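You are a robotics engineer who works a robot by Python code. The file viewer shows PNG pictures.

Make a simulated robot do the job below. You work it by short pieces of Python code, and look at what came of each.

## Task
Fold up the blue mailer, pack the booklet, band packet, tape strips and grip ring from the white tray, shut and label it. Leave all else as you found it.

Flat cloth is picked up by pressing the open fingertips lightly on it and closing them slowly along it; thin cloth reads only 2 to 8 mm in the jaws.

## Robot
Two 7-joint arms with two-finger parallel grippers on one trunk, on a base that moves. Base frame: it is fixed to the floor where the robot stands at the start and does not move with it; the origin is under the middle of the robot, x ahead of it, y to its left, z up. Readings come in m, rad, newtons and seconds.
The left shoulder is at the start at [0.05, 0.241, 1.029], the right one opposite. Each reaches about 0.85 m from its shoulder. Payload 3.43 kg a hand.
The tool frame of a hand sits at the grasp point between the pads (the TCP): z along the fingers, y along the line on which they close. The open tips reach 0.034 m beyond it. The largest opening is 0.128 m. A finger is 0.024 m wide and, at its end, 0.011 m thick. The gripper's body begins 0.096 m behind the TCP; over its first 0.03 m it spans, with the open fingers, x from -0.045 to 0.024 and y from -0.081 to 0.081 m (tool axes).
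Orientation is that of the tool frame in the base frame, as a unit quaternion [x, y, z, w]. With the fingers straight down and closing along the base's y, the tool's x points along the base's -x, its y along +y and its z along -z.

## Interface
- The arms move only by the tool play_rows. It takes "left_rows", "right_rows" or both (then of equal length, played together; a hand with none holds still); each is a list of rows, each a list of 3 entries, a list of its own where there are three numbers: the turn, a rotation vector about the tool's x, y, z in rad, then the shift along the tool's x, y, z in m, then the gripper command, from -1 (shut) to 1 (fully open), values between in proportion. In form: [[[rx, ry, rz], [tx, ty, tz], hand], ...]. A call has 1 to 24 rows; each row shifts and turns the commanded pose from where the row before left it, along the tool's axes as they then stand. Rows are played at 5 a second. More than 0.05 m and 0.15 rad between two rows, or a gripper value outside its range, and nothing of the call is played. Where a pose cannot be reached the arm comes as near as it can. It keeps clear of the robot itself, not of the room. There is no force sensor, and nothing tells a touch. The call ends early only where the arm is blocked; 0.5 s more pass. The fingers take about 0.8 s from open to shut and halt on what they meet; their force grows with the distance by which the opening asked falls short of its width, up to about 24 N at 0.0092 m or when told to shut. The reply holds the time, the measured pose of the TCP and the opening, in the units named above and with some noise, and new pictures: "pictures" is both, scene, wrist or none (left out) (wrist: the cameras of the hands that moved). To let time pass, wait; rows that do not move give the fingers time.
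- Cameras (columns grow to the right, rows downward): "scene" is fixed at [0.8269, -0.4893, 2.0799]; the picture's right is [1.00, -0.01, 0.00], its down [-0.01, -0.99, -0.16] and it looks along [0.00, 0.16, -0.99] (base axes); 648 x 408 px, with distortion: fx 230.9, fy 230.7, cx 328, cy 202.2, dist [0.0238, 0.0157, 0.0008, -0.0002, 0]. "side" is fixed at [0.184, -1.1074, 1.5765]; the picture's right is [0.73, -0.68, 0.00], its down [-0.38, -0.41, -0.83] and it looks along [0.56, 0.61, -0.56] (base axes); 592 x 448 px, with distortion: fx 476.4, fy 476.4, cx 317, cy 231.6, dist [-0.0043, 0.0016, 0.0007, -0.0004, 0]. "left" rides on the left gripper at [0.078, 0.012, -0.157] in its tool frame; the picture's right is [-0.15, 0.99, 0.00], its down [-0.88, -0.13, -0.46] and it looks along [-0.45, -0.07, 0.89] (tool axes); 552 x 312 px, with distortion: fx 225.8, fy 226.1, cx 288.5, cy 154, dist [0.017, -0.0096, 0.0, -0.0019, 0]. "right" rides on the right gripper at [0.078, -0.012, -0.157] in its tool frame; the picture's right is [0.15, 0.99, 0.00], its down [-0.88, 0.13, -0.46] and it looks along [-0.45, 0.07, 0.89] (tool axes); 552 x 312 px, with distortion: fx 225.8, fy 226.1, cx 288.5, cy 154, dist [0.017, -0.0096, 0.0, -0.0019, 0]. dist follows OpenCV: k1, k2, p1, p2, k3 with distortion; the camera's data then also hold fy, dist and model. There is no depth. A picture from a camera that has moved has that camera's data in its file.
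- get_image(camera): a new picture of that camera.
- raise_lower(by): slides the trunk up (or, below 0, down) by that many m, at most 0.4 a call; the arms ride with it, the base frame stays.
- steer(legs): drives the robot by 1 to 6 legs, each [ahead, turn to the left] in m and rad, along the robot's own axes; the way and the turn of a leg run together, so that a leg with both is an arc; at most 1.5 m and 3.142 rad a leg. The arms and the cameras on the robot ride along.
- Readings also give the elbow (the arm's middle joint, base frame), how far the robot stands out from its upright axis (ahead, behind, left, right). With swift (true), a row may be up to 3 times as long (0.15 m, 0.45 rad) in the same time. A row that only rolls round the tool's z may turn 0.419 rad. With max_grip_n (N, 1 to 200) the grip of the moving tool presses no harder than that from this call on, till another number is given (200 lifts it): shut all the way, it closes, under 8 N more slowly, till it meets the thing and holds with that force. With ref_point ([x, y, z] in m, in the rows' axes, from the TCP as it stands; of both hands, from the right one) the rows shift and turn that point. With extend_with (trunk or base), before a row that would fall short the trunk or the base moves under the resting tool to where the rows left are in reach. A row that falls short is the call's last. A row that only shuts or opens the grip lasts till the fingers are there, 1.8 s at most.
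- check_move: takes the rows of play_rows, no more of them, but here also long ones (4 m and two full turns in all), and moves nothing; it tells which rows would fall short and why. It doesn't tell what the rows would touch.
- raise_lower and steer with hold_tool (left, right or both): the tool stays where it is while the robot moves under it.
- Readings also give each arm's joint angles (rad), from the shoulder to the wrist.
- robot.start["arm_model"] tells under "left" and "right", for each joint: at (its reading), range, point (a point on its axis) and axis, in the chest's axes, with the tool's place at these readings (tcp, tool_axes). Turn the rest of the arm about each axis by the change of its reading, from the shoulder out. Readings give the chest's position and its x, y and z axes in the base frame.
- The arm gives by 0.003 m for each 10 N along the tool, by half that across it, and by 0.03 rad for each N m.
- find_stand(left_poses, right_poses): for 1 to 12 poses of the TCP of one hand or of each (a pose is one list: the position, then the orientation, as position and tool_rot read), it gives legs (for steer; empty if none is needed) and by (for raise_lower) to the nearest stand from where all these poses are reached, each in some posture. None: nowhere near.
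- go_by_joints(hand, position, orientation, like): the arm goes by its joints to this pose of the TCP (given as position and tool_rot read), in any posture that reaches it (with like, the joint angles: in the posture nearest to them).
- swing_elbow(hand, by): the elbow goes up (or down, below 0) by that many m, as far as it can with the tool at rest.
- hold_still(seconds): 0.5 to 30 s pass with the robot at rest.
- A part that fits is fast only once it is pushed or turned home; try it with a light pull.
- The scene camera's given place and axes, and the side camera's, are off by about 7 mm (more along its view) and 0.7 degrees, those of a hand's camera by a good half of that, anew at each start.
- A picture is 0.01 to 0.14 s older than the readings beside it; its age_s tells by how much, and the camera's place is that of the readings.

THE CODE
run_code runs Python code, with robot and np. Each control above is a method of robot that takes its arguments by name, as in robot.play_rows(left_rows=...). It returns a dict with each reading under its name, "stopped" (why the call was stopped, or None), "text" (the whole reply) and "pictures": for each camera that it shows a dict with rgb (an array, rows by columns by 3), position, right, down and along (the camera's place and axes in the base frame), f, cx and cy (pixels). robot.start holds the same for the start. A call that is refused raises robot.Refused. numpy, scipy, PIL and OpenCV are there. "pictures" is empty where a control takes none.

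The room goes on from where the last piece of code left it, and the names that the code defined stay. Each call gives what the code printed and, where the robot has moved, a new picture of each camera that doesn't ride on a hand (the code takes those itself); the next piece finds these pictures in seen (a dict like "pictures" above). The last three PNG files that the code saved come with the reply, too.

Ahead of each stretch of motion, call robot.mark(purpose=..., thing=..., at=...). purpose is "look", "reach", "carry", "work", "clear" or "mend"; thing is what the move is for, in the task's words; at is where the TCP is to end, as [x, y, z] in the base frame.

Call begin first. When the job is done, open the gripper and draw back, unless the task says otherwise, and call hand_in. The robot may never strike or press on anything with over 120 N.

Request:
begin()

```text
The code runs in /workdir/runs/start0.
time: 0.0
left_position: [0.465, 0.1431, 0.981]
left_tool_rot: [0.0, 1.0, 0.0, 0.0]
left_opening: 0.1278
left_joint angles: [1.756, 0.503, -1.222, 1.534, -1.408, 2.011, -2.044]
left_elbow: [0.3253, 0.3731, 1.0878]
right_position: [0.3242, -0.1845, 1.0371]
right_tool_rot: [0.0, 1.0, -0.001, -0.001]
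right_opening: 0.128
right_joint angles: [2.014, 0.773, -1.223, 1.967, -0.972, 2.011, -1.752]
right_elbow: [0.2573, -0.4417, 1.1357]
trunk travel left (down, up): [-0.2, 0.201]
robot x, y, heading: [-0.0014, -0.0008, -0.0]
stands out: [0.511, 0.28, 0.444, 0.511]
chest position: [-0.0002, 0.0003, 1.0275]
chest axes: [[1.0, 0.0, 0.0], [0.0, 1.0, 0.0], [0.0, 0.0, 1.0]]
at 0 s; pictures: scene, side
```

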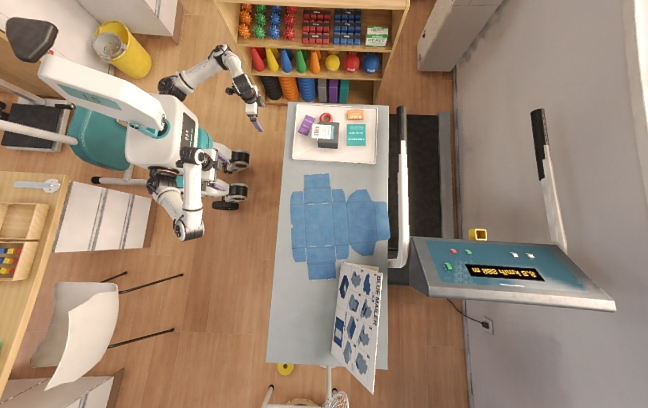

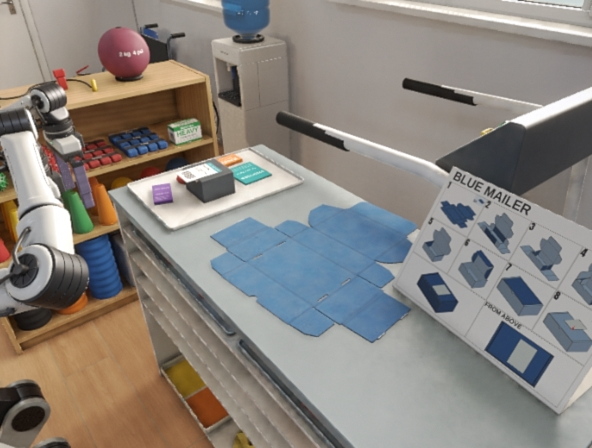

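```python
from PIL import Image
import cv2, json
print(robot.start.keys())
for k,v in robot.start.items():
    if k not in('pictures','text'): print(k,v)
P=robot.start['pictures']
for k,v in P.items():
    print(k,{a:b for a,b in v.items() if a!='rgb'})
def up(rgb,box,s,name):
    x0,y0,x1,y1=box
    im=cv2.resize(np.ascontiguousarray(rgb[y0:y1,x0:x1]),None,fx=s,fy=s,interpolation=cv2.INTER_CUBIC)
    Image.fromarray(im).save(name)
up(P['scene']['rgb'],(255,90,415,400),4,'a.png')
up(P['side']['rgb'],(380,150,592,420),4,'b.png')
up(P['side']['rgb'],(120,130,430,360),4,'c.png')
```

```text
dict_keys(['stopped', 'text', 'time', 'left_position', 'left_tool_rot', 'left_opening', 'left_joint angles', 'left_elbow', 'right_position', 'right_tool_rot', 'right_opening', 'right_joint angles', 'right_elbow', 'trunk travel left (down, up)', 'robot x, y, heading', 'stands out', 'chest position', 'chest axes', 'pictures', 'arm_model'])
stopped None
time 0.0
left_position [0.465, 0.1431, 0.981]
left_tool_rot [0.0, 1.0, 0.0, 0.0]
left_opening 0.1278
left_joint angles [1.756, 0.503, -1.222, 1.534, -1.408, 2.011, -2.044]
left_elbow [0.3253, 0.3731, 1.0878]
right_position [0.3242, -0.1845, 1.0371]
right_tool_rot [0.0, 1.0, -0.001, -0.001]
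right_opening 0.128
right_joint angles [2.014, 0.773, -1.223, 1.967, -0.972, 2.011, -1.752]
right_elbow [0.2573, -0.4417, 1.1357]
trunk travel left (down, up) [-0.2, 0.201]
robot x, y, heading [-0.0014, -0.0008, -0.0]
stands out [0.511, 0.28, 0.444, 0.511]
chest position [-0.0002, 0.0003, 1.0275]
chest axes [[1.0, 0.0, 0.0], [0.0, 1.0, 0.0], [0.0, 0.0, 1.0]]
arm_model {'left': {'at': [1.75528, 0.50213, -1.22121, 1.53432, -1.40918, 2.00992, -2.0443], 'range': [[-1.15192, 2.96706], [-0.40143, 2.56563], [-2.56563, 2.56563], [0.03491, 2.51327], [-2.86234, 2.86234], [-2.00713, 2.00713], [-3.00197, 3.00197]], 'point': [[0.05, 0.1768, 0.0], [0.05, 0.2412, 0.0], [0.1301, 0.2859, 0.015], [0.3248, 0.3739, 0.0583], [0.3813, 0.3068, 0.102], [0.4655, 0.1425, 0.1888], [0.4655, 0.1425, 0.1338]], 'axis': [[0.0, -1.0, 0.0], [-0.1835, 0.0, 0.983], [-0.8617, -0.4813, -0.1609], [0.3345, -0.3003, -0.8933], [-0.4127, 0.8055, -0.4253], [0.89, 0.456, -0.0001], [0.0001, 0.0002, 1.0]], 'slides': [False, False, False, False, False, False, False], 'tcp': [0.4655, 0.1424, -0.0472], 'tool_axes': [[-1.0, 0.0, 0.0001], [0.0, 1.0, -0.0002], [-0.0001, -0.0002, -1.0]]}, 'right': {'at': [2.01446, 0.77283, -1.22348, 1.96664, -0.9718, 2.00992, -1.75196], 'range': [[-1.15192, 2.96706], [-0.40143, 2.56563], [-2.56563, 2.56563], [0.03491, 2.51327], [-2.86234, 2.86234], [-2.00713, 2.00713], [-3.00197, 3.00197]], 'point': [[0.05, -0.1767, 0.0], [0.05, -0.2411, 0.0], [0.1101, -0.3061, 0.0286], [0.2594, -0.4441, 0.1071], [0.2904, -0.3664, 0.1581], [0.3237, -0.1847, 0.2448], [0.3237, -0.1847, 0.1898]], 'axis': [[0.0, -1.0, 0.0], [0.4293, 0.0, -0.9032], [0.6466, -0.6982, 0.3074], [-0.6183, -0.2437, 0.7472], [0.163, 0.8903, 0.4252], [-0.9836, 0.1804, -0.0006], [0.0006, 0.0, -1.0]], 'slides': [False, False, False, False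, False, False, False], 'tcp': [0.3238, -0.1847, 0.0088], 'tool_axes': [[-1.0, 0.0002, -0.0006], [0.0002, 1.0, 0.0], [0.0006, 0.0, -1.0]]}}
scene {'position': array([ 0.8269, -0.4893,  2.0799]), 'right': array([ 1.    , -0.0091,  0.    ]), 'down': array([-0.0089, -0.9874, -0.1579]), 'along': array([ 0.0014,  0.1579, -0.9875]), 'f': 230.9, 'cx': 328.0, 'cy': 202.2, 'fy': 230.7, 'dist': array([ 0.0238,  0.0157,  0.0008, -0.0002,  0.    ]), 'model': 'radial', 'age_s': 0.034}
right {'position': array([ 0.2461, -0.1951,  1.1939]), 'right': array([-0.1464,  0.9893, -0.0017]), 'down': array([0.8802, 0.1311, 0.4562]), 'along': array([ 0.4515,  0.0653, -0.8899]), 'f': 225.8, 'cx': 288.5, 'cy': 154.0, 'fy': 226.1, 'dist': array([ 0.017 , -0.0096,  0.    , -0.0019,  0.    ]), 'model': 'radial', 'age_s': 0.032}
left {'position': array([0.3875, 0.1513, 1.1371]), 'right': array([1.468e-01, 9.891e-01, 2.000e-04]), 'down': array([ 0.8804, -0.1308,  0.456 ]), 'along': array([ 0.4512, -0.0668, -0.8899]), 'f': 225.8, 'cx': 288.5, 'cy': 154.0, 'fy': 226.1, 'dist': array([ 0.017 , -0.0096,  0.    , -0.0019,  0.    ]), 'model': 'radial', 'age_s': 0.019}
side {'position': array([ 0.184 , -1.1074,  1.5765]), 'right': array([ 0.7348, -0.6782,  0.    ]), 'down': array([-0.3787, -0.4103, -0.8296]), 'along': array([ 0.5627,  0.6096, -0.5583]), 'f': 476.4, 'cx': 317.0, 'cy': 231.6, 'fy': 476.4, 'dist': array([-0.0043,  0.0016,  0.0007, -0.0004,  0.    ]), 'model': 'radial', 'age_s': 0.048}
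at 0 s; pictures: a.png, b.png, c.png
```

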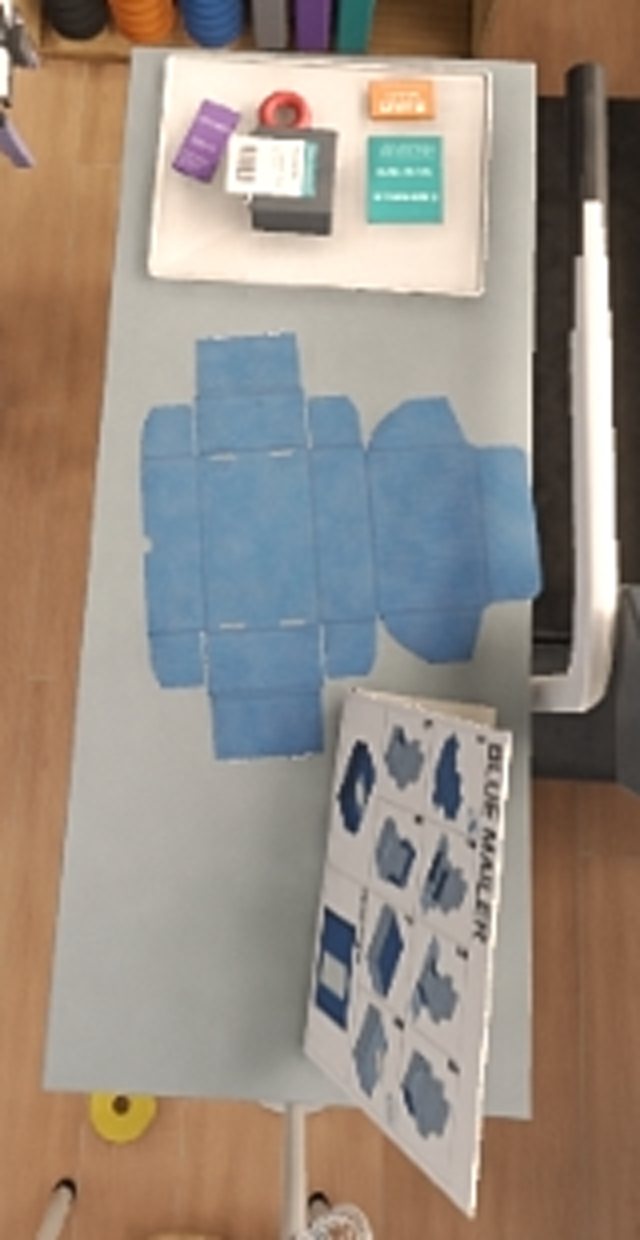

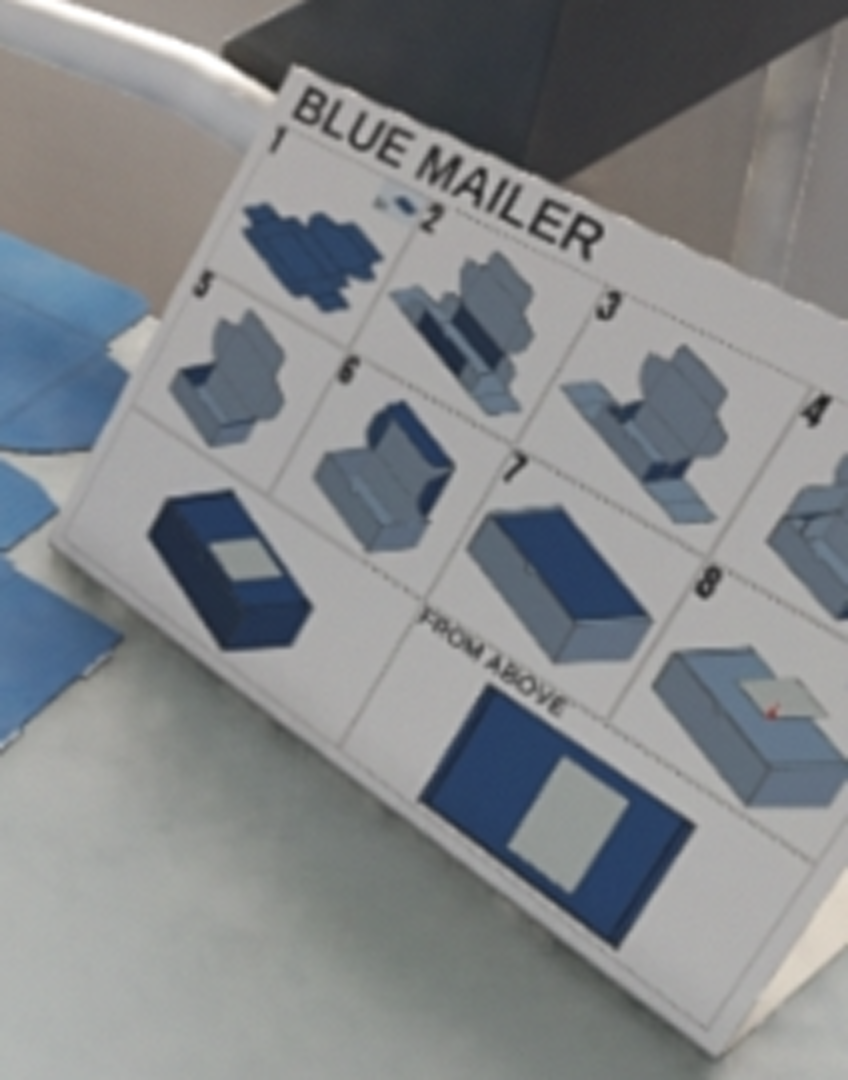

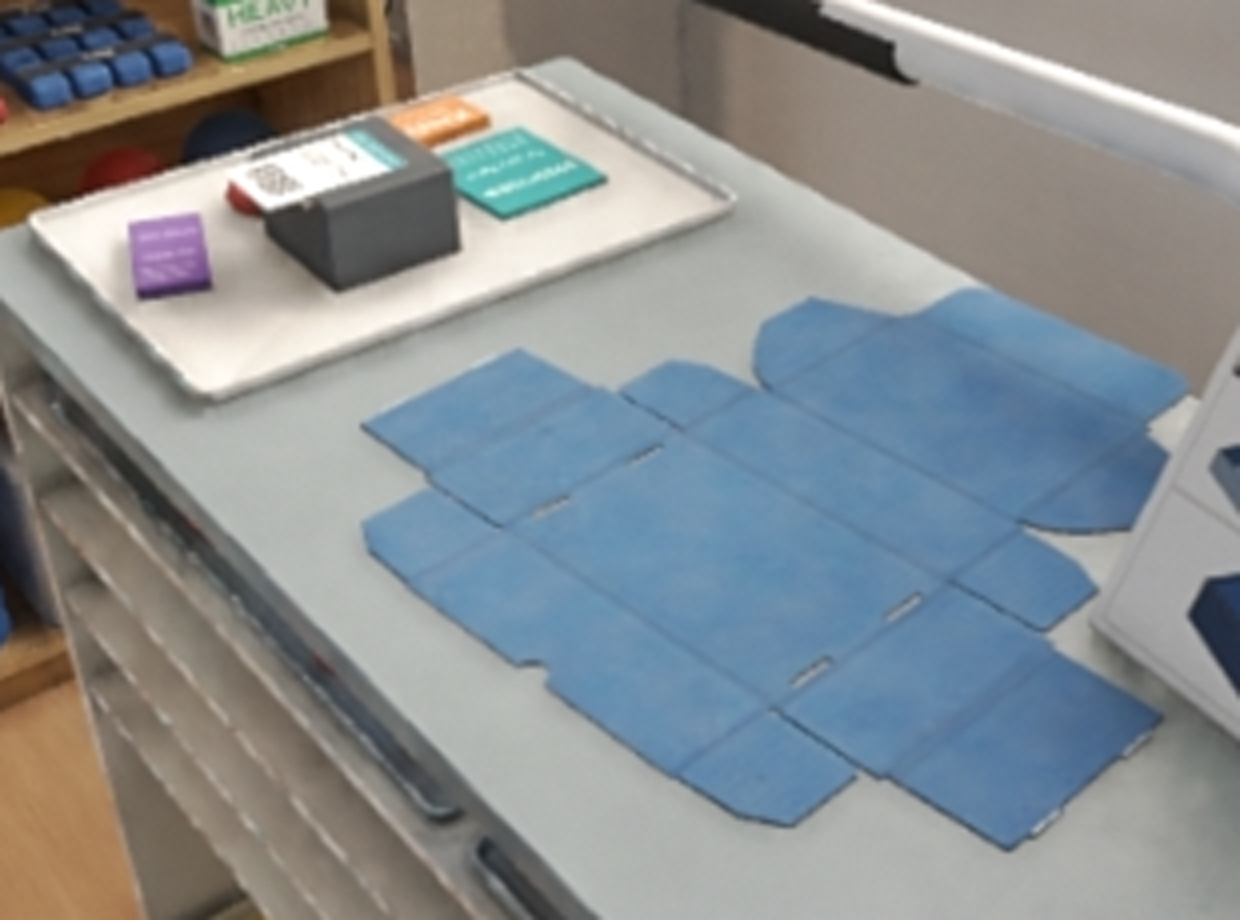

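```python
from scipy.spatial.transform import Rotation as Rot
def camR(c): return np.array([c['right'],c['down'],c['along']])
def camK(c): return np.array([[c['f'],0,c['cx']],[0,c.get('fy',c['f']),c['cy']],[0,0,1.]])
def ray(c,uv):
    p=cv2.undistortPoints(np.array([[uv]],float),camK(c),np.array(c.get('dist',np.zeros(5)),float))[0,0]
    d=camR(c).T@np.array([p[0],p[1],1.]);return d/np.linalg.norm(d)
def onz(c,uv,z):
    d=ray(c,uv);o=np.array(c['position']);return o+d*(z-o[2])/d[2]
def proj(c,X):
    X=np.atleast_2d(np.array(X,float));Y=(X-np.array(c['position']))@camR(c).T
    uv,_=cv2.projectPoints(Y,np.zeros(3),np.zeros(3),camK(c),np.array(c.get('dist',np.zeros(5)),float));return uv[:,0]
def tri(*obs):
    A=np.zeros((3,3));b=np.zeros(3)
    for c,uv in obs:
        d=ray(c,uv);M=np.eye(3)-np.outer(d,d);A+=M;b+=M@np.array(c['position'])
    X=np.linalg.solve(A,b)
    return X,[float(np.linalg.norm(np.cross(X-np.array(c['position']),ray(c,uv)))) for c,uv in obs]
np.set_printoptions(precision=4,suppress=True,linewidth=150)
S=P['scene'];D=P['side']
def sa(x,y): return (255+(x+.5)/4-.5,90+(y+.5)/4-.5)
def sc(x,y): return (120+(x+.5)/4-.5,130+(y+.5)/4-.5)
pairs={'inL near':((196,340),(362,427)),'inL far':((296,333),(520,348)),'inR near':((215,759),(1008,849)),'inR far':((323,754),(1163,716)),
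'base nl':((199,457),(503,527)),'base fl':((311,450),(680,430)),'base nr':((205,630),(775,708)),'base fr':((320,622),(950,580)),'table far left':((535,62),(567,57))}
for k,(a,b) in pairs.items(): print(k,tri((S,sa(*a)),(D,sc(*b))))
up(P['left']['rgb'],(0,0,552,312),2,'a.png');up(P['right']['rgb'],(0,0,552,312),2,'b.png')
```

```text
inL near (array([ 0.6932, -0.1349,  0.847 ]), [0.003141201960737327, 0.003141201960737349])
inL far (array([ 0.831 , -0.1259,  0.8472]), [0.003390671330149626, 0.003390671330149792])
inR near (array([ 0.7239, -0.6884,  0.8543]), [0.0021338421814544946, 0.0021338421814547323])
inR far (array([ 0.8602, -0.6822,  0.8544]), [0.00392203131848167, 0.0039220313184818514])
base nl (array([ 0.697 , -0.2971,  0.8515]), [0.005777500312076339, 0.0057775003120761415])
base fl (array([ 0.8479, -0.2884,  0.8501]), [0.005855977155887808, 0.005855977155888194])
base nr (array([ 0.7098, -0.5283,  0.8499]), [0.0015756184694022078, 0.001575618469402014])
base fr (array([ 0.8601, -0.5193,  0.8526]), [0.0016157485127814544, 0.00161574851278169])
table far left (array([1.1812, 0.28  , 0.8385]), [0.004112348879898424, 0.004112348879898544])
at 0 s; pictures: a.png, b.png
```

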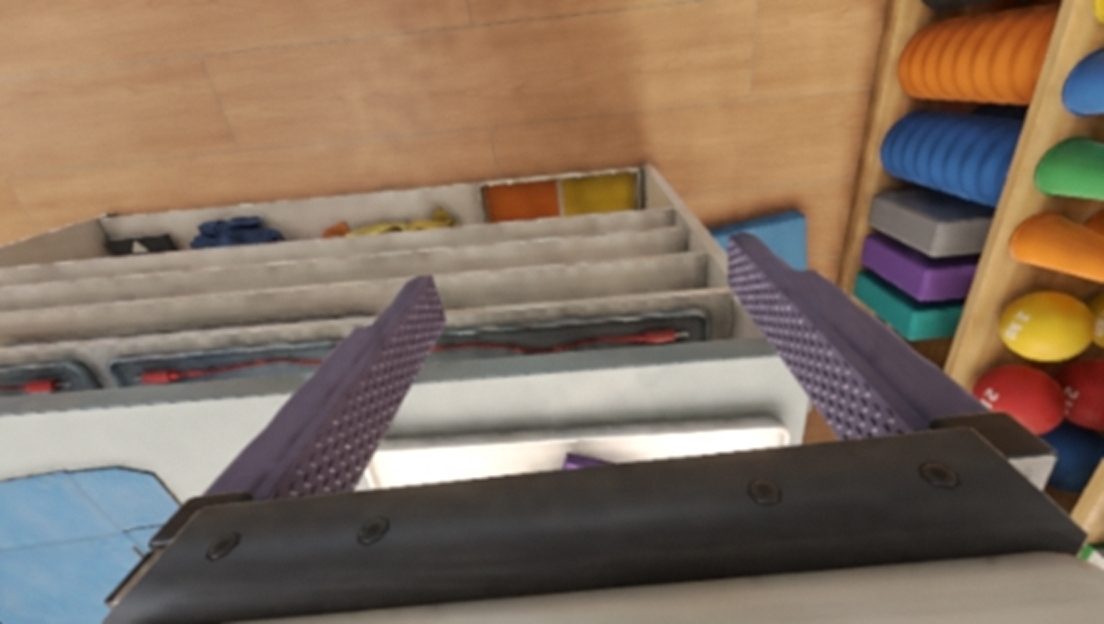

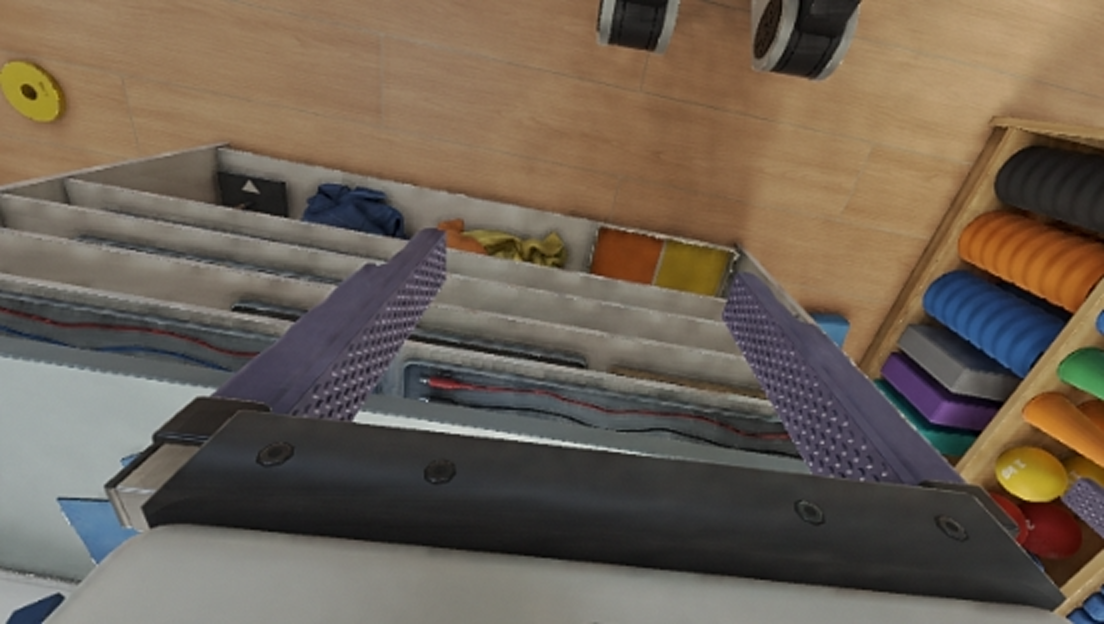

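```python
def grab(cam,n=1):
    fr=[robot.get_image(camera=cam)['pictures'][cam] for _ in range(n)]
    c=dict(fr[-1]);c['rgb']=np.clip(np.mean([f['rgb'].astype(float) for f in fr],0),0,255).astype(np.uint8);return c
def ortho(c,x0,x1,y0,y1,z,res=0.0006,grid=0.05):
    # picture: up=+x, left=+y
    xs=np.arange(x1,x0,-res);ys=np.arange(y1,y0,-res)
    Y,X=np.meshgrid(ys,xs);pts=np.stack([X.ravel(),Y.ravel(),np.full(X.size,z)],1)
    Q=(pts-np.array(c['position']))@camR(c).T
    x=Q[:,0]/Q[:,2];y=Q[:,1]/Q[:,2];k1,k2,p1,p2,k3=c['dist'];r2=x*x+y*y;f=1+k1*r2+k2*r2*r2
    xd=x*f+2*p1*x*y+p2*(r2+2*x*x);yd=y*f+p1*(r2+2*y*y)+2*p2*x*y
    u=(xd*c['f']+c['cx']);v=(yd*c['fy']+c['cy']);u[Q[:,2]<0.01]=-99;u[r2>3.5]=-99
    im=cv2.remap(c['rgb'],u.reshape(X.shape).astype(np.float32),v.reshape(X.shape).astype(np.float32),cv2.INTER_CUBIC)
    if grid:
        for g in np.arange(np.ceil(x0/grid)*grid,x1,grid):
            r=int(round((x1-g)/res));cv2.line(im,(0,r),(12,r),(255,0,0),1);cv2.putText(im,'%.2f'%g,(14,r+4),0,.4,(255,0,0),1)
        for g in np.arange(np.ceil(y0/grid)*grid,y1,grid):
            r=int(round((y1-g)/res));cv2.line(im,(r,0),(r,12),(255,0,0),1);cv2.putText(im,'%.2f'%g,(r-18,24),0,.4,(255,0,0),1)
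    return im
def save(im,n): Image.fromarray(im).save(n)
S0=grab('scene',8);D0=grab('side',8)
save(ortho(S0,0.55,1.2,-0.75,-0.05,0.851),'a.png');save(ortho(D0,0.55,1.2,-0.75,-0.05,0.851),'b.png')
save(ortho(S0,0.55,1.2,-0.1,0.35,0.86),'c.png')
```

```text
at 0 s; pictures: a.png, b.png, c.png
```

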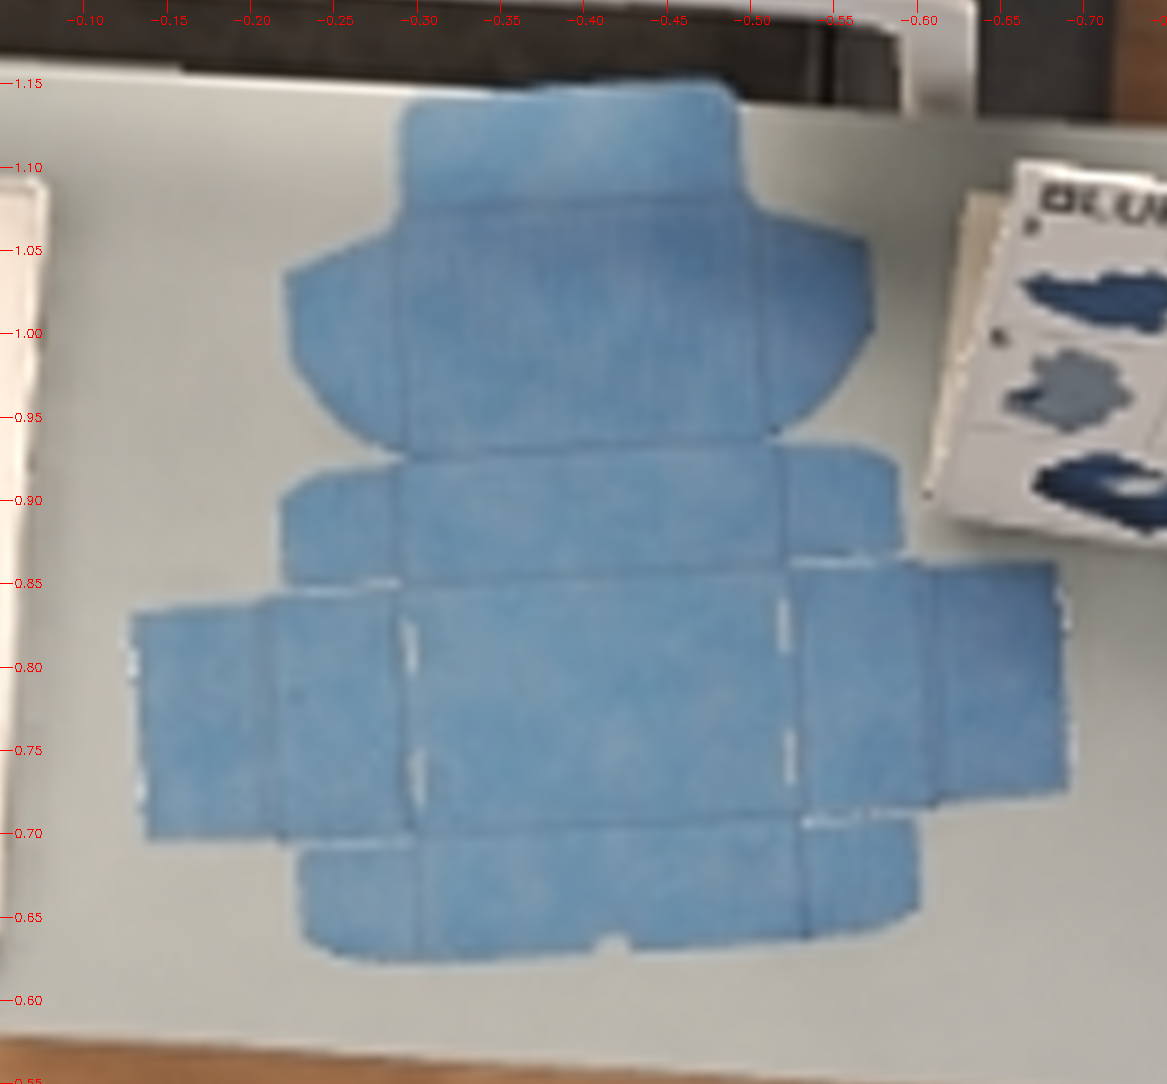

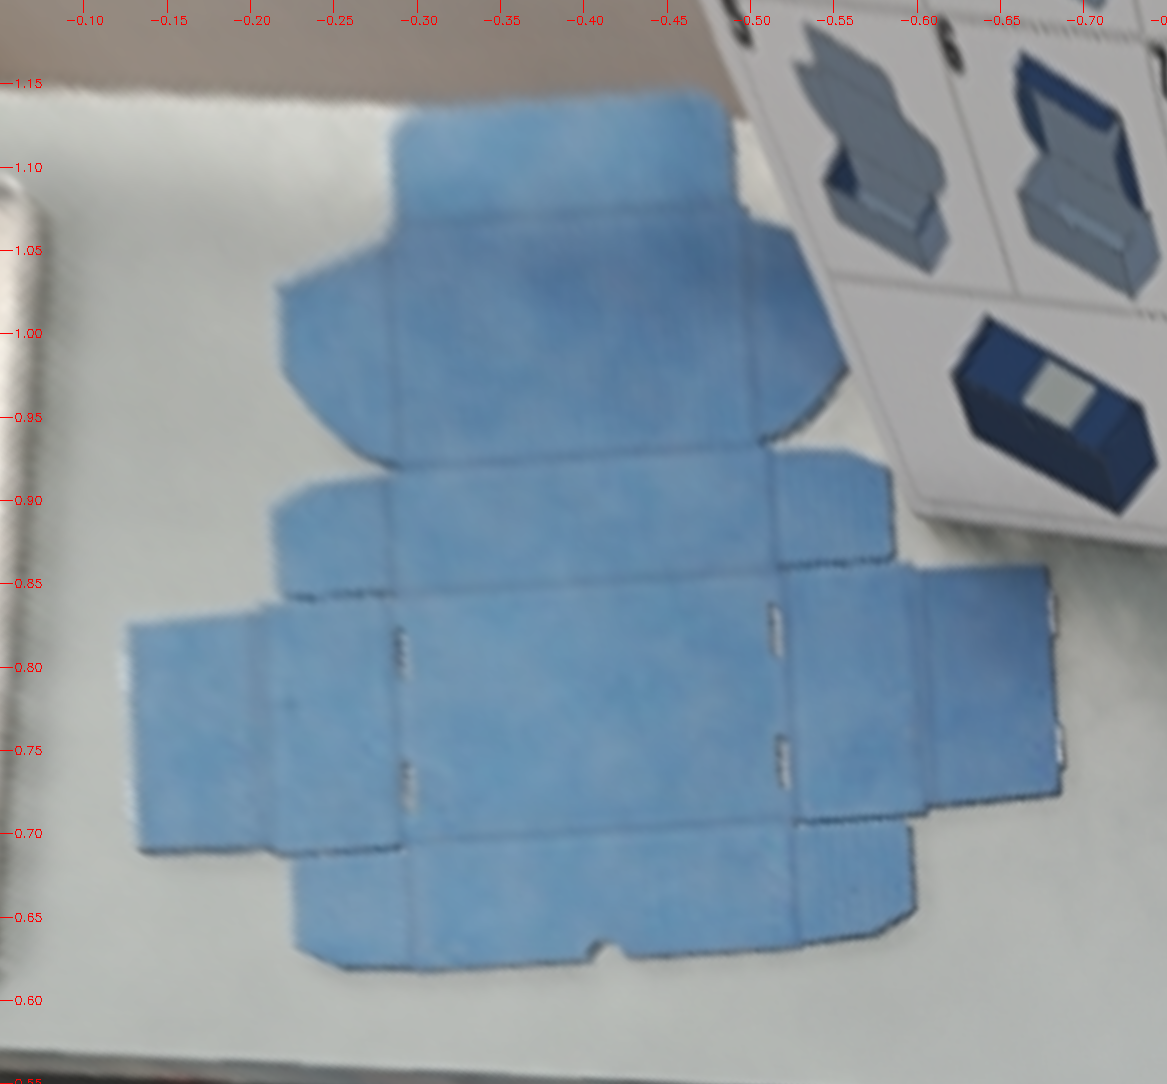

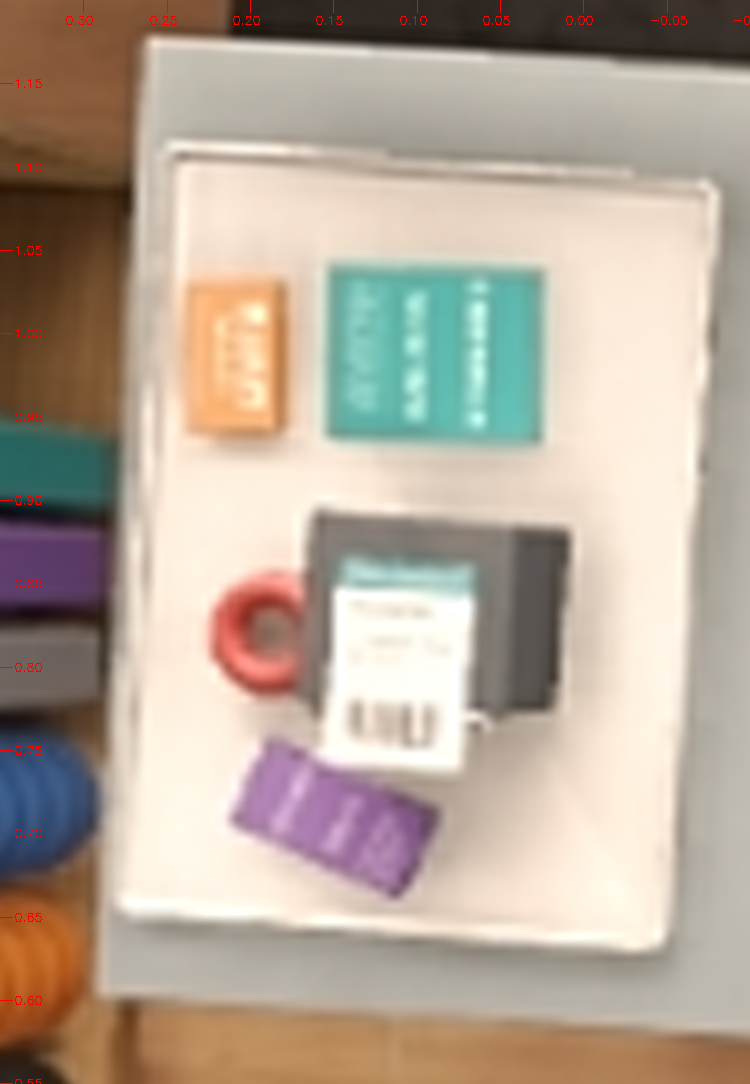

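```python
def sb(x,y): return (380+(x+.5)/4-.5,150+(y+.5)/4-.5)
TL,e=tri((S,sa(512,733)),(D,sb(293,66)));print(TL,e)
BL,e=tri((S,sa(355,690)),(D,sb(52,543)));print(BL,e)
BR,e=tri((S,sa(305,1055)),(D,sb(715,1057)));print(BR,e)
def planeview(c,O,U,V,w,h,res):
    a=np.arange(0,w,res);b=np.arange(0,h,res);A,B=np.meshgrid(a,b)
    pts=O+A.reshape(-1,1)*U+B.reshape(-1,1)*V
    Q=(pts-np.array(c['position']))@camR(c).T
    x=Q[:,0]/Q[:,2];y=Q[:,1]/Q[:,2];k1,k2,p1,p2,k3=c['dist'];r2=x*x+y*y;f=1+k1*r2+k2*r2*r2
    xd=x*f+2*p1*x*y+p2*(r2+2*x*x);yd=y*f+p1*(r2+2*y*y)+2*p2*x*y
    u=(xd*c['f']+c['cx']);v=(yd*c['fy']+c['cy']);u[Q[:,2]<0.01]=-99;u[r2>3.5]=-99
    return cv2.remap(c['rgb'],u.reshape(A.shape).astype(np.float32),v.reshape(A.shape).astype(np.float32),cv2.INTER_CUBIC)
U=(BR-BL);w=np.linalg.norm(U);U/=w;V=BL-TL;h=np.linalg.norm(V);V/=h;print(w,h,U,V,U@V)
save(planeview(D0,TL-.01*U-.01*V,U,V,w+.02,h+.02,0.0003),'a.png')
save(planeview(S0,TL-.01*U-.01*V,U,V,w+.02,h+.02,0.0004),'b.png')
```

```text
[ 1.0419 -0.6208  1.1169] [0.004460792059196405, 0.004460792059196401]
[ 0.9011 -0.6024  0.8474] [0.006676567684414699, 0.006676567684414508]
[ 0.8336 -1.0223  0.8609] [0.004502698411457816, 0.004502698411457262]
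0.4255075686400025 0.3046136220897282 [-0.1585 -0.9868  0.0317] [-0.4625  0.0606 -0.8845] -0.014491712579102221
at 0 s; pictures: a.png, b.png
```

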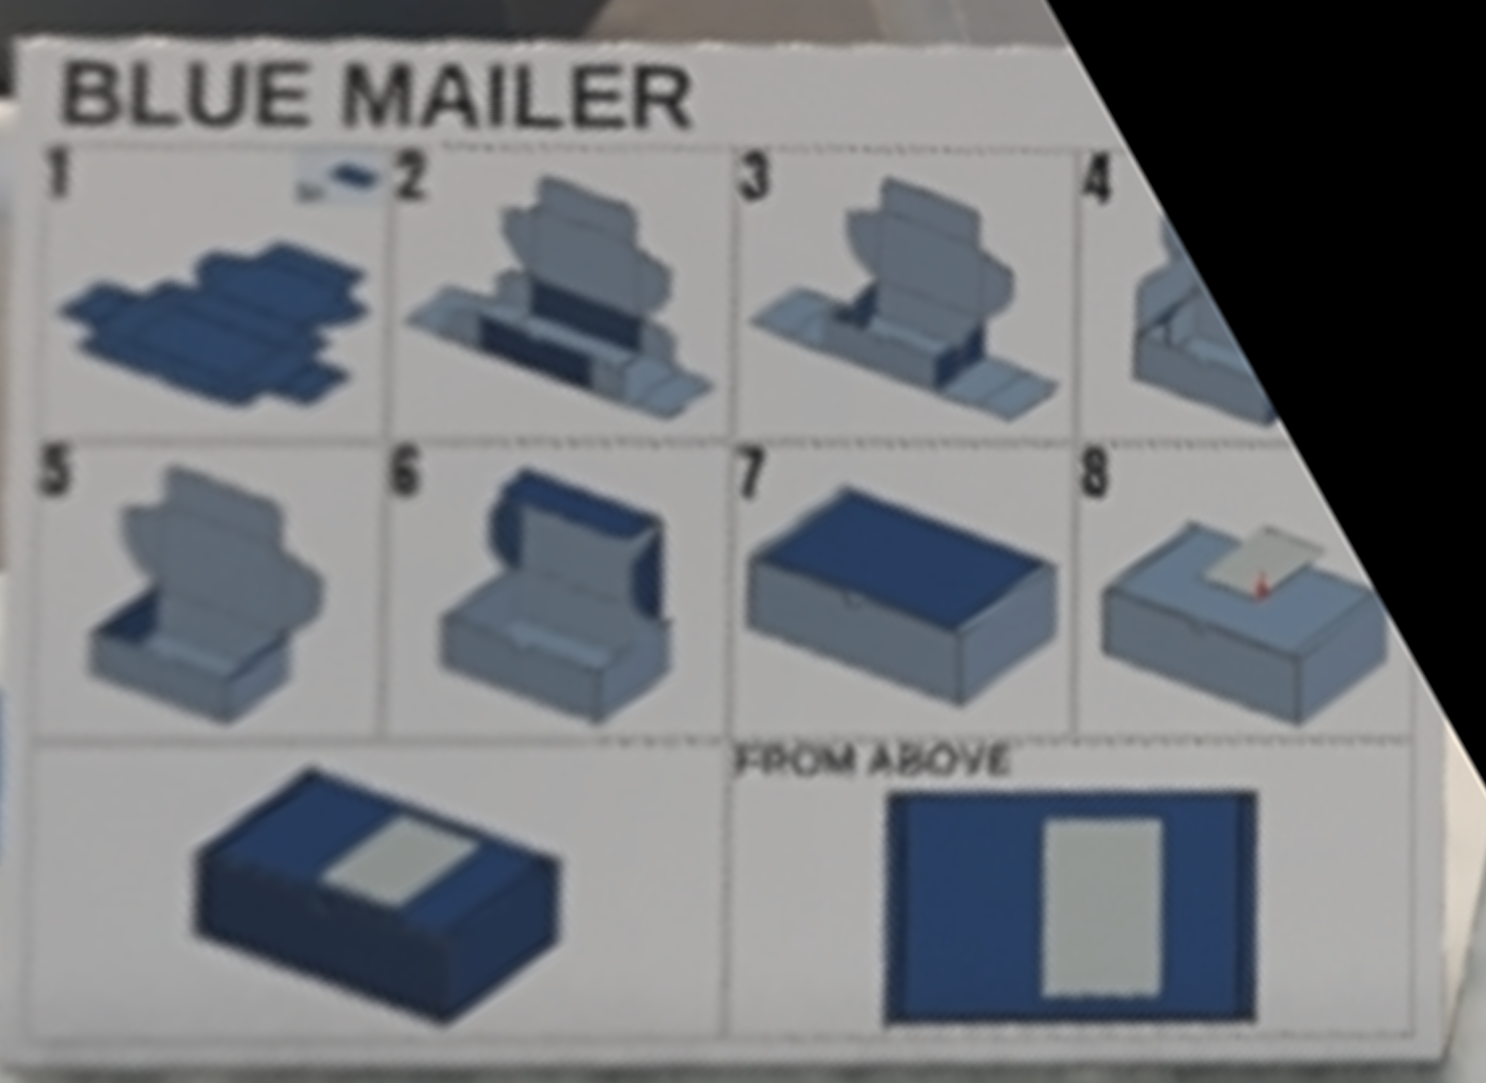

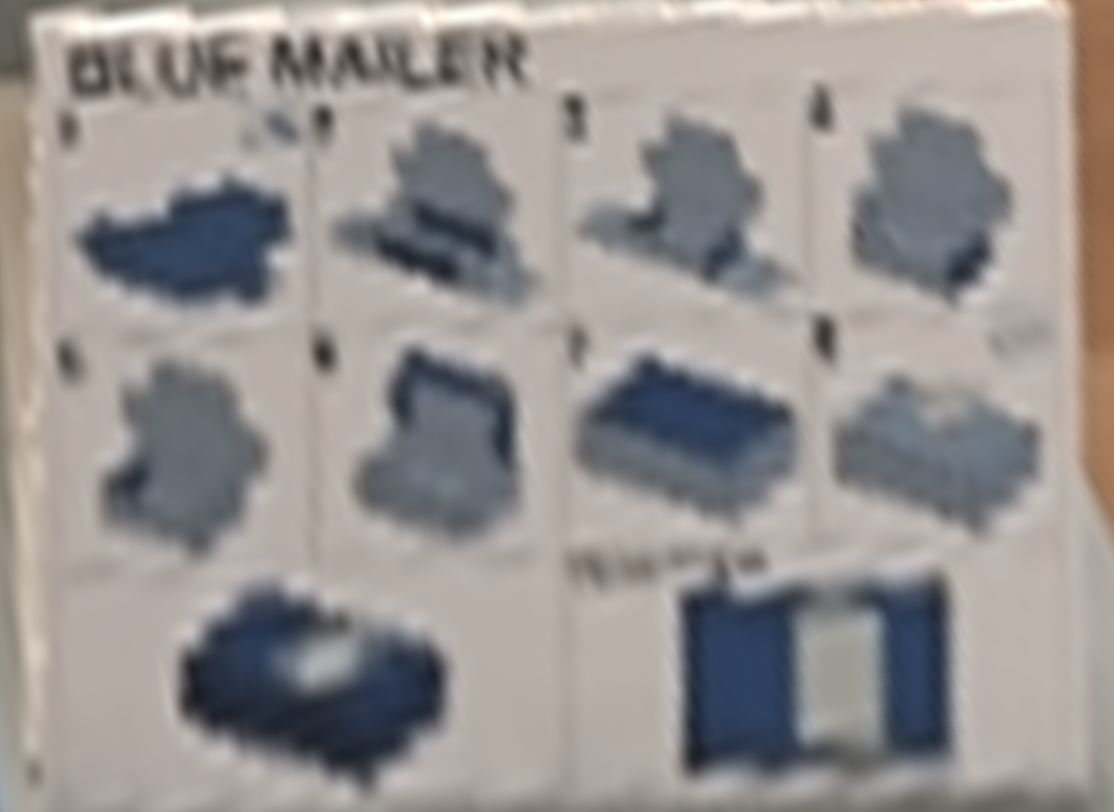

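```python
up(S0['rgb'],(0,20,300,260),4,'a.png')
up(D0['rgb'],(0,70,200,448),3,'b.png')
Lc=grab('left',6);Rc=grab('right',6)
a=cv2.resize(Rc['rgb'][100:220,130:240],None,fx=6,fy=6,interpolation=cv2.INTER_CUBIC);b=cv2.resize(Rc['rgb'][125:245,350:460],None,fx=6,fy=6,interpolation=cv2.INTER_CUBIC)
save(np.hstack([a,b]),'c.png')
for uv in [(249,159),(248,193)]: print(onz(S0,uv,0.08))
print(onz(Rc,(400,39),0.05),onz(Rc,(318,26),0.05))
```

```text
[0.1218 0.2316 0.08  ]
[ 0.1266 -0.0809  0.08  ]
[0.1784 0.3008 0.05  ] [ 0.1824 -0.0747  0.05  ]
at 0 s; pictures: a.png, b.png, c.png
```

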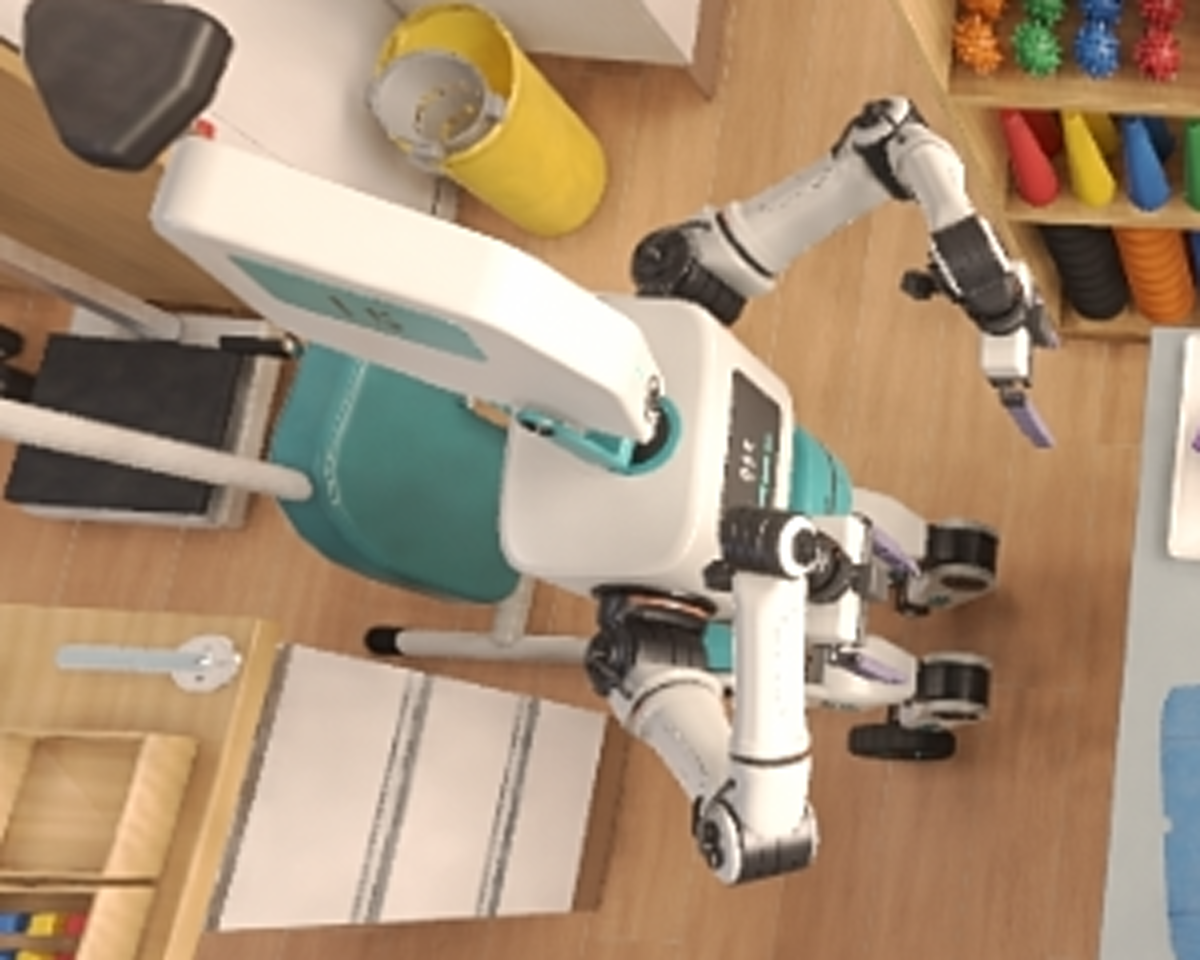

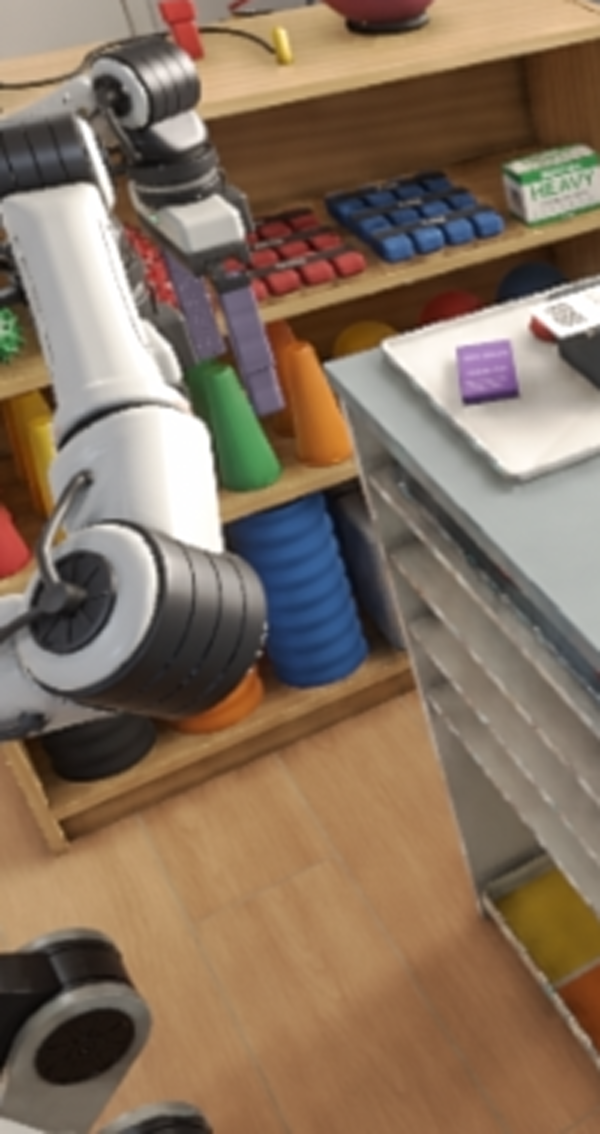

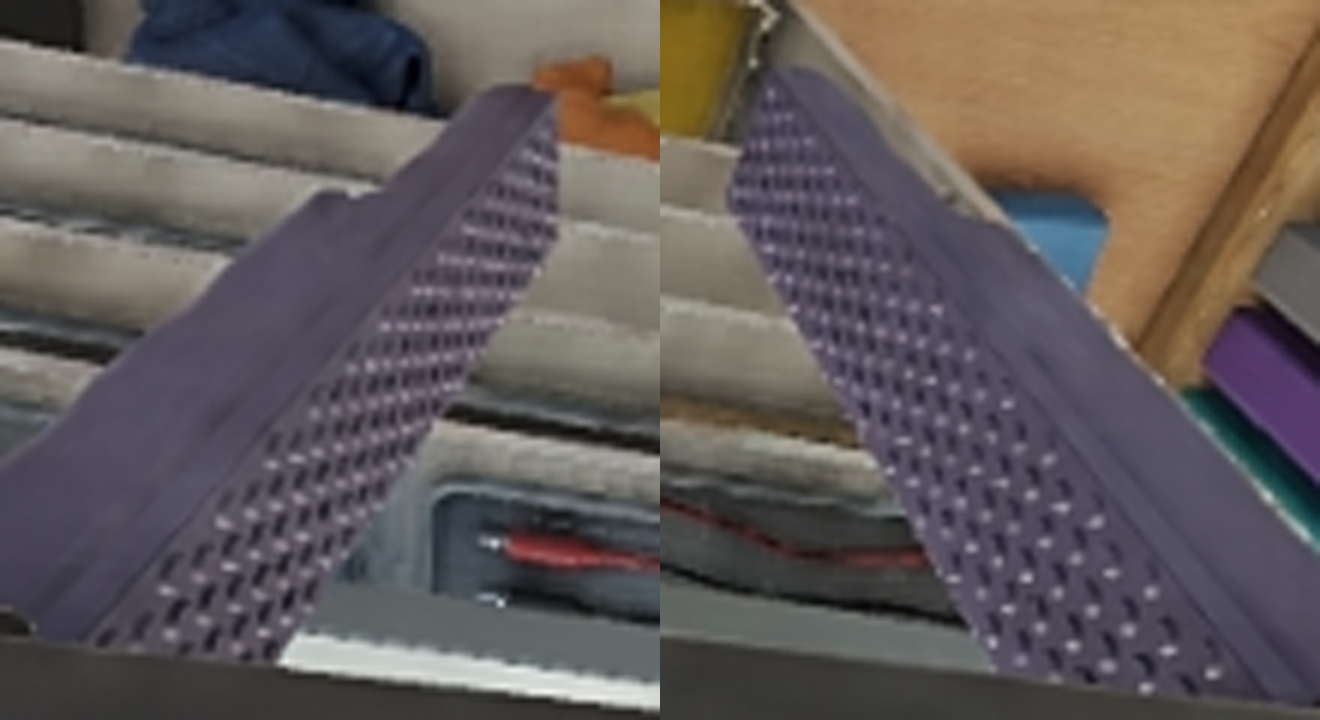

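```python
print('knee L',tri((S0,(241,162)),(Rc,(388,14)),(D0,(29,417))))
print('knee front',tri((S0,(249,159)),(Rc,(400,39))),tri((S0,(248,193)),(Rc,(318,26))))
# finger profile on the plane x=+0.012 of the tool
def toolcam(c,pos,q):
    R=Rot.from_quat(q).as_matrix();d=dict(c)
    d['position']=R.T@(np.array(c['position'])-pos)
    for k in('right','down','along'): d[k]=R.T@np.array(c[k])
    return d
st=robot.start
Rt=toolcam(Rc,np.array(st['right_position']),st['right_tool_rot']);Lt=toolcam(Lc,np.array(st['left_position']),st['left_tool_rot'])
print({k:v for k,v in Rt.items() if k!='rgb'})
im=planeview(Rt,np.array([0.012,-0.11,0.05]),np.array([0,1.,0]),np.array([0,0,-1.]),0.22,0.16,0.0002)
im2=planeview(Lt,np.array([0.012,-0.11,0.05]),np.array([0,1.,0]),np.array([0,0,-1.]),0.22,0.16,0.0002)
for I in(im,im2):
    for g in range(0,1100,50): cv2.line(I,(g,0),(g,8),(255,0,0),1)
    for g in range(0,800,50): cv2.line(I,(0,g),(8,g),(255,0,0),1)
save(im,'a.png');save(im2,'b.png')
```

```text
knee L (array([0.1383, 0.1214, 0.3156]), [0.004594391906752324, 0.008762245389871286, 0.004436174387755238])
knee front (array([0.1987, 0.1652, 0.3172]), [0.018549165409324497, 0.01854916540932446]) (array([ 0.1904, -0.1062,  0.2536]), [0.010534926828735948, 0.01053492682873597])
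{'position': array([ 0.0784, -0.0109, -0.1566]), 'right': array([0.1464, 0.9893, 0.    ]), 'down': array([-0.8793,  0.1302, -0.4582]), 'along': array([-0.4533,  0.0671,  0.8889]), 'f': 225.8, 'cx': 288.5, 'cy': 154.0, 'fy': 226.1, 'dist': array([ 0.017 , -0.0096,  0.    , -0.0019,  0.    ]), 'model': 'radial', 'age_s': 0.032}
at 0 s; pictures: a.png, b.png
```

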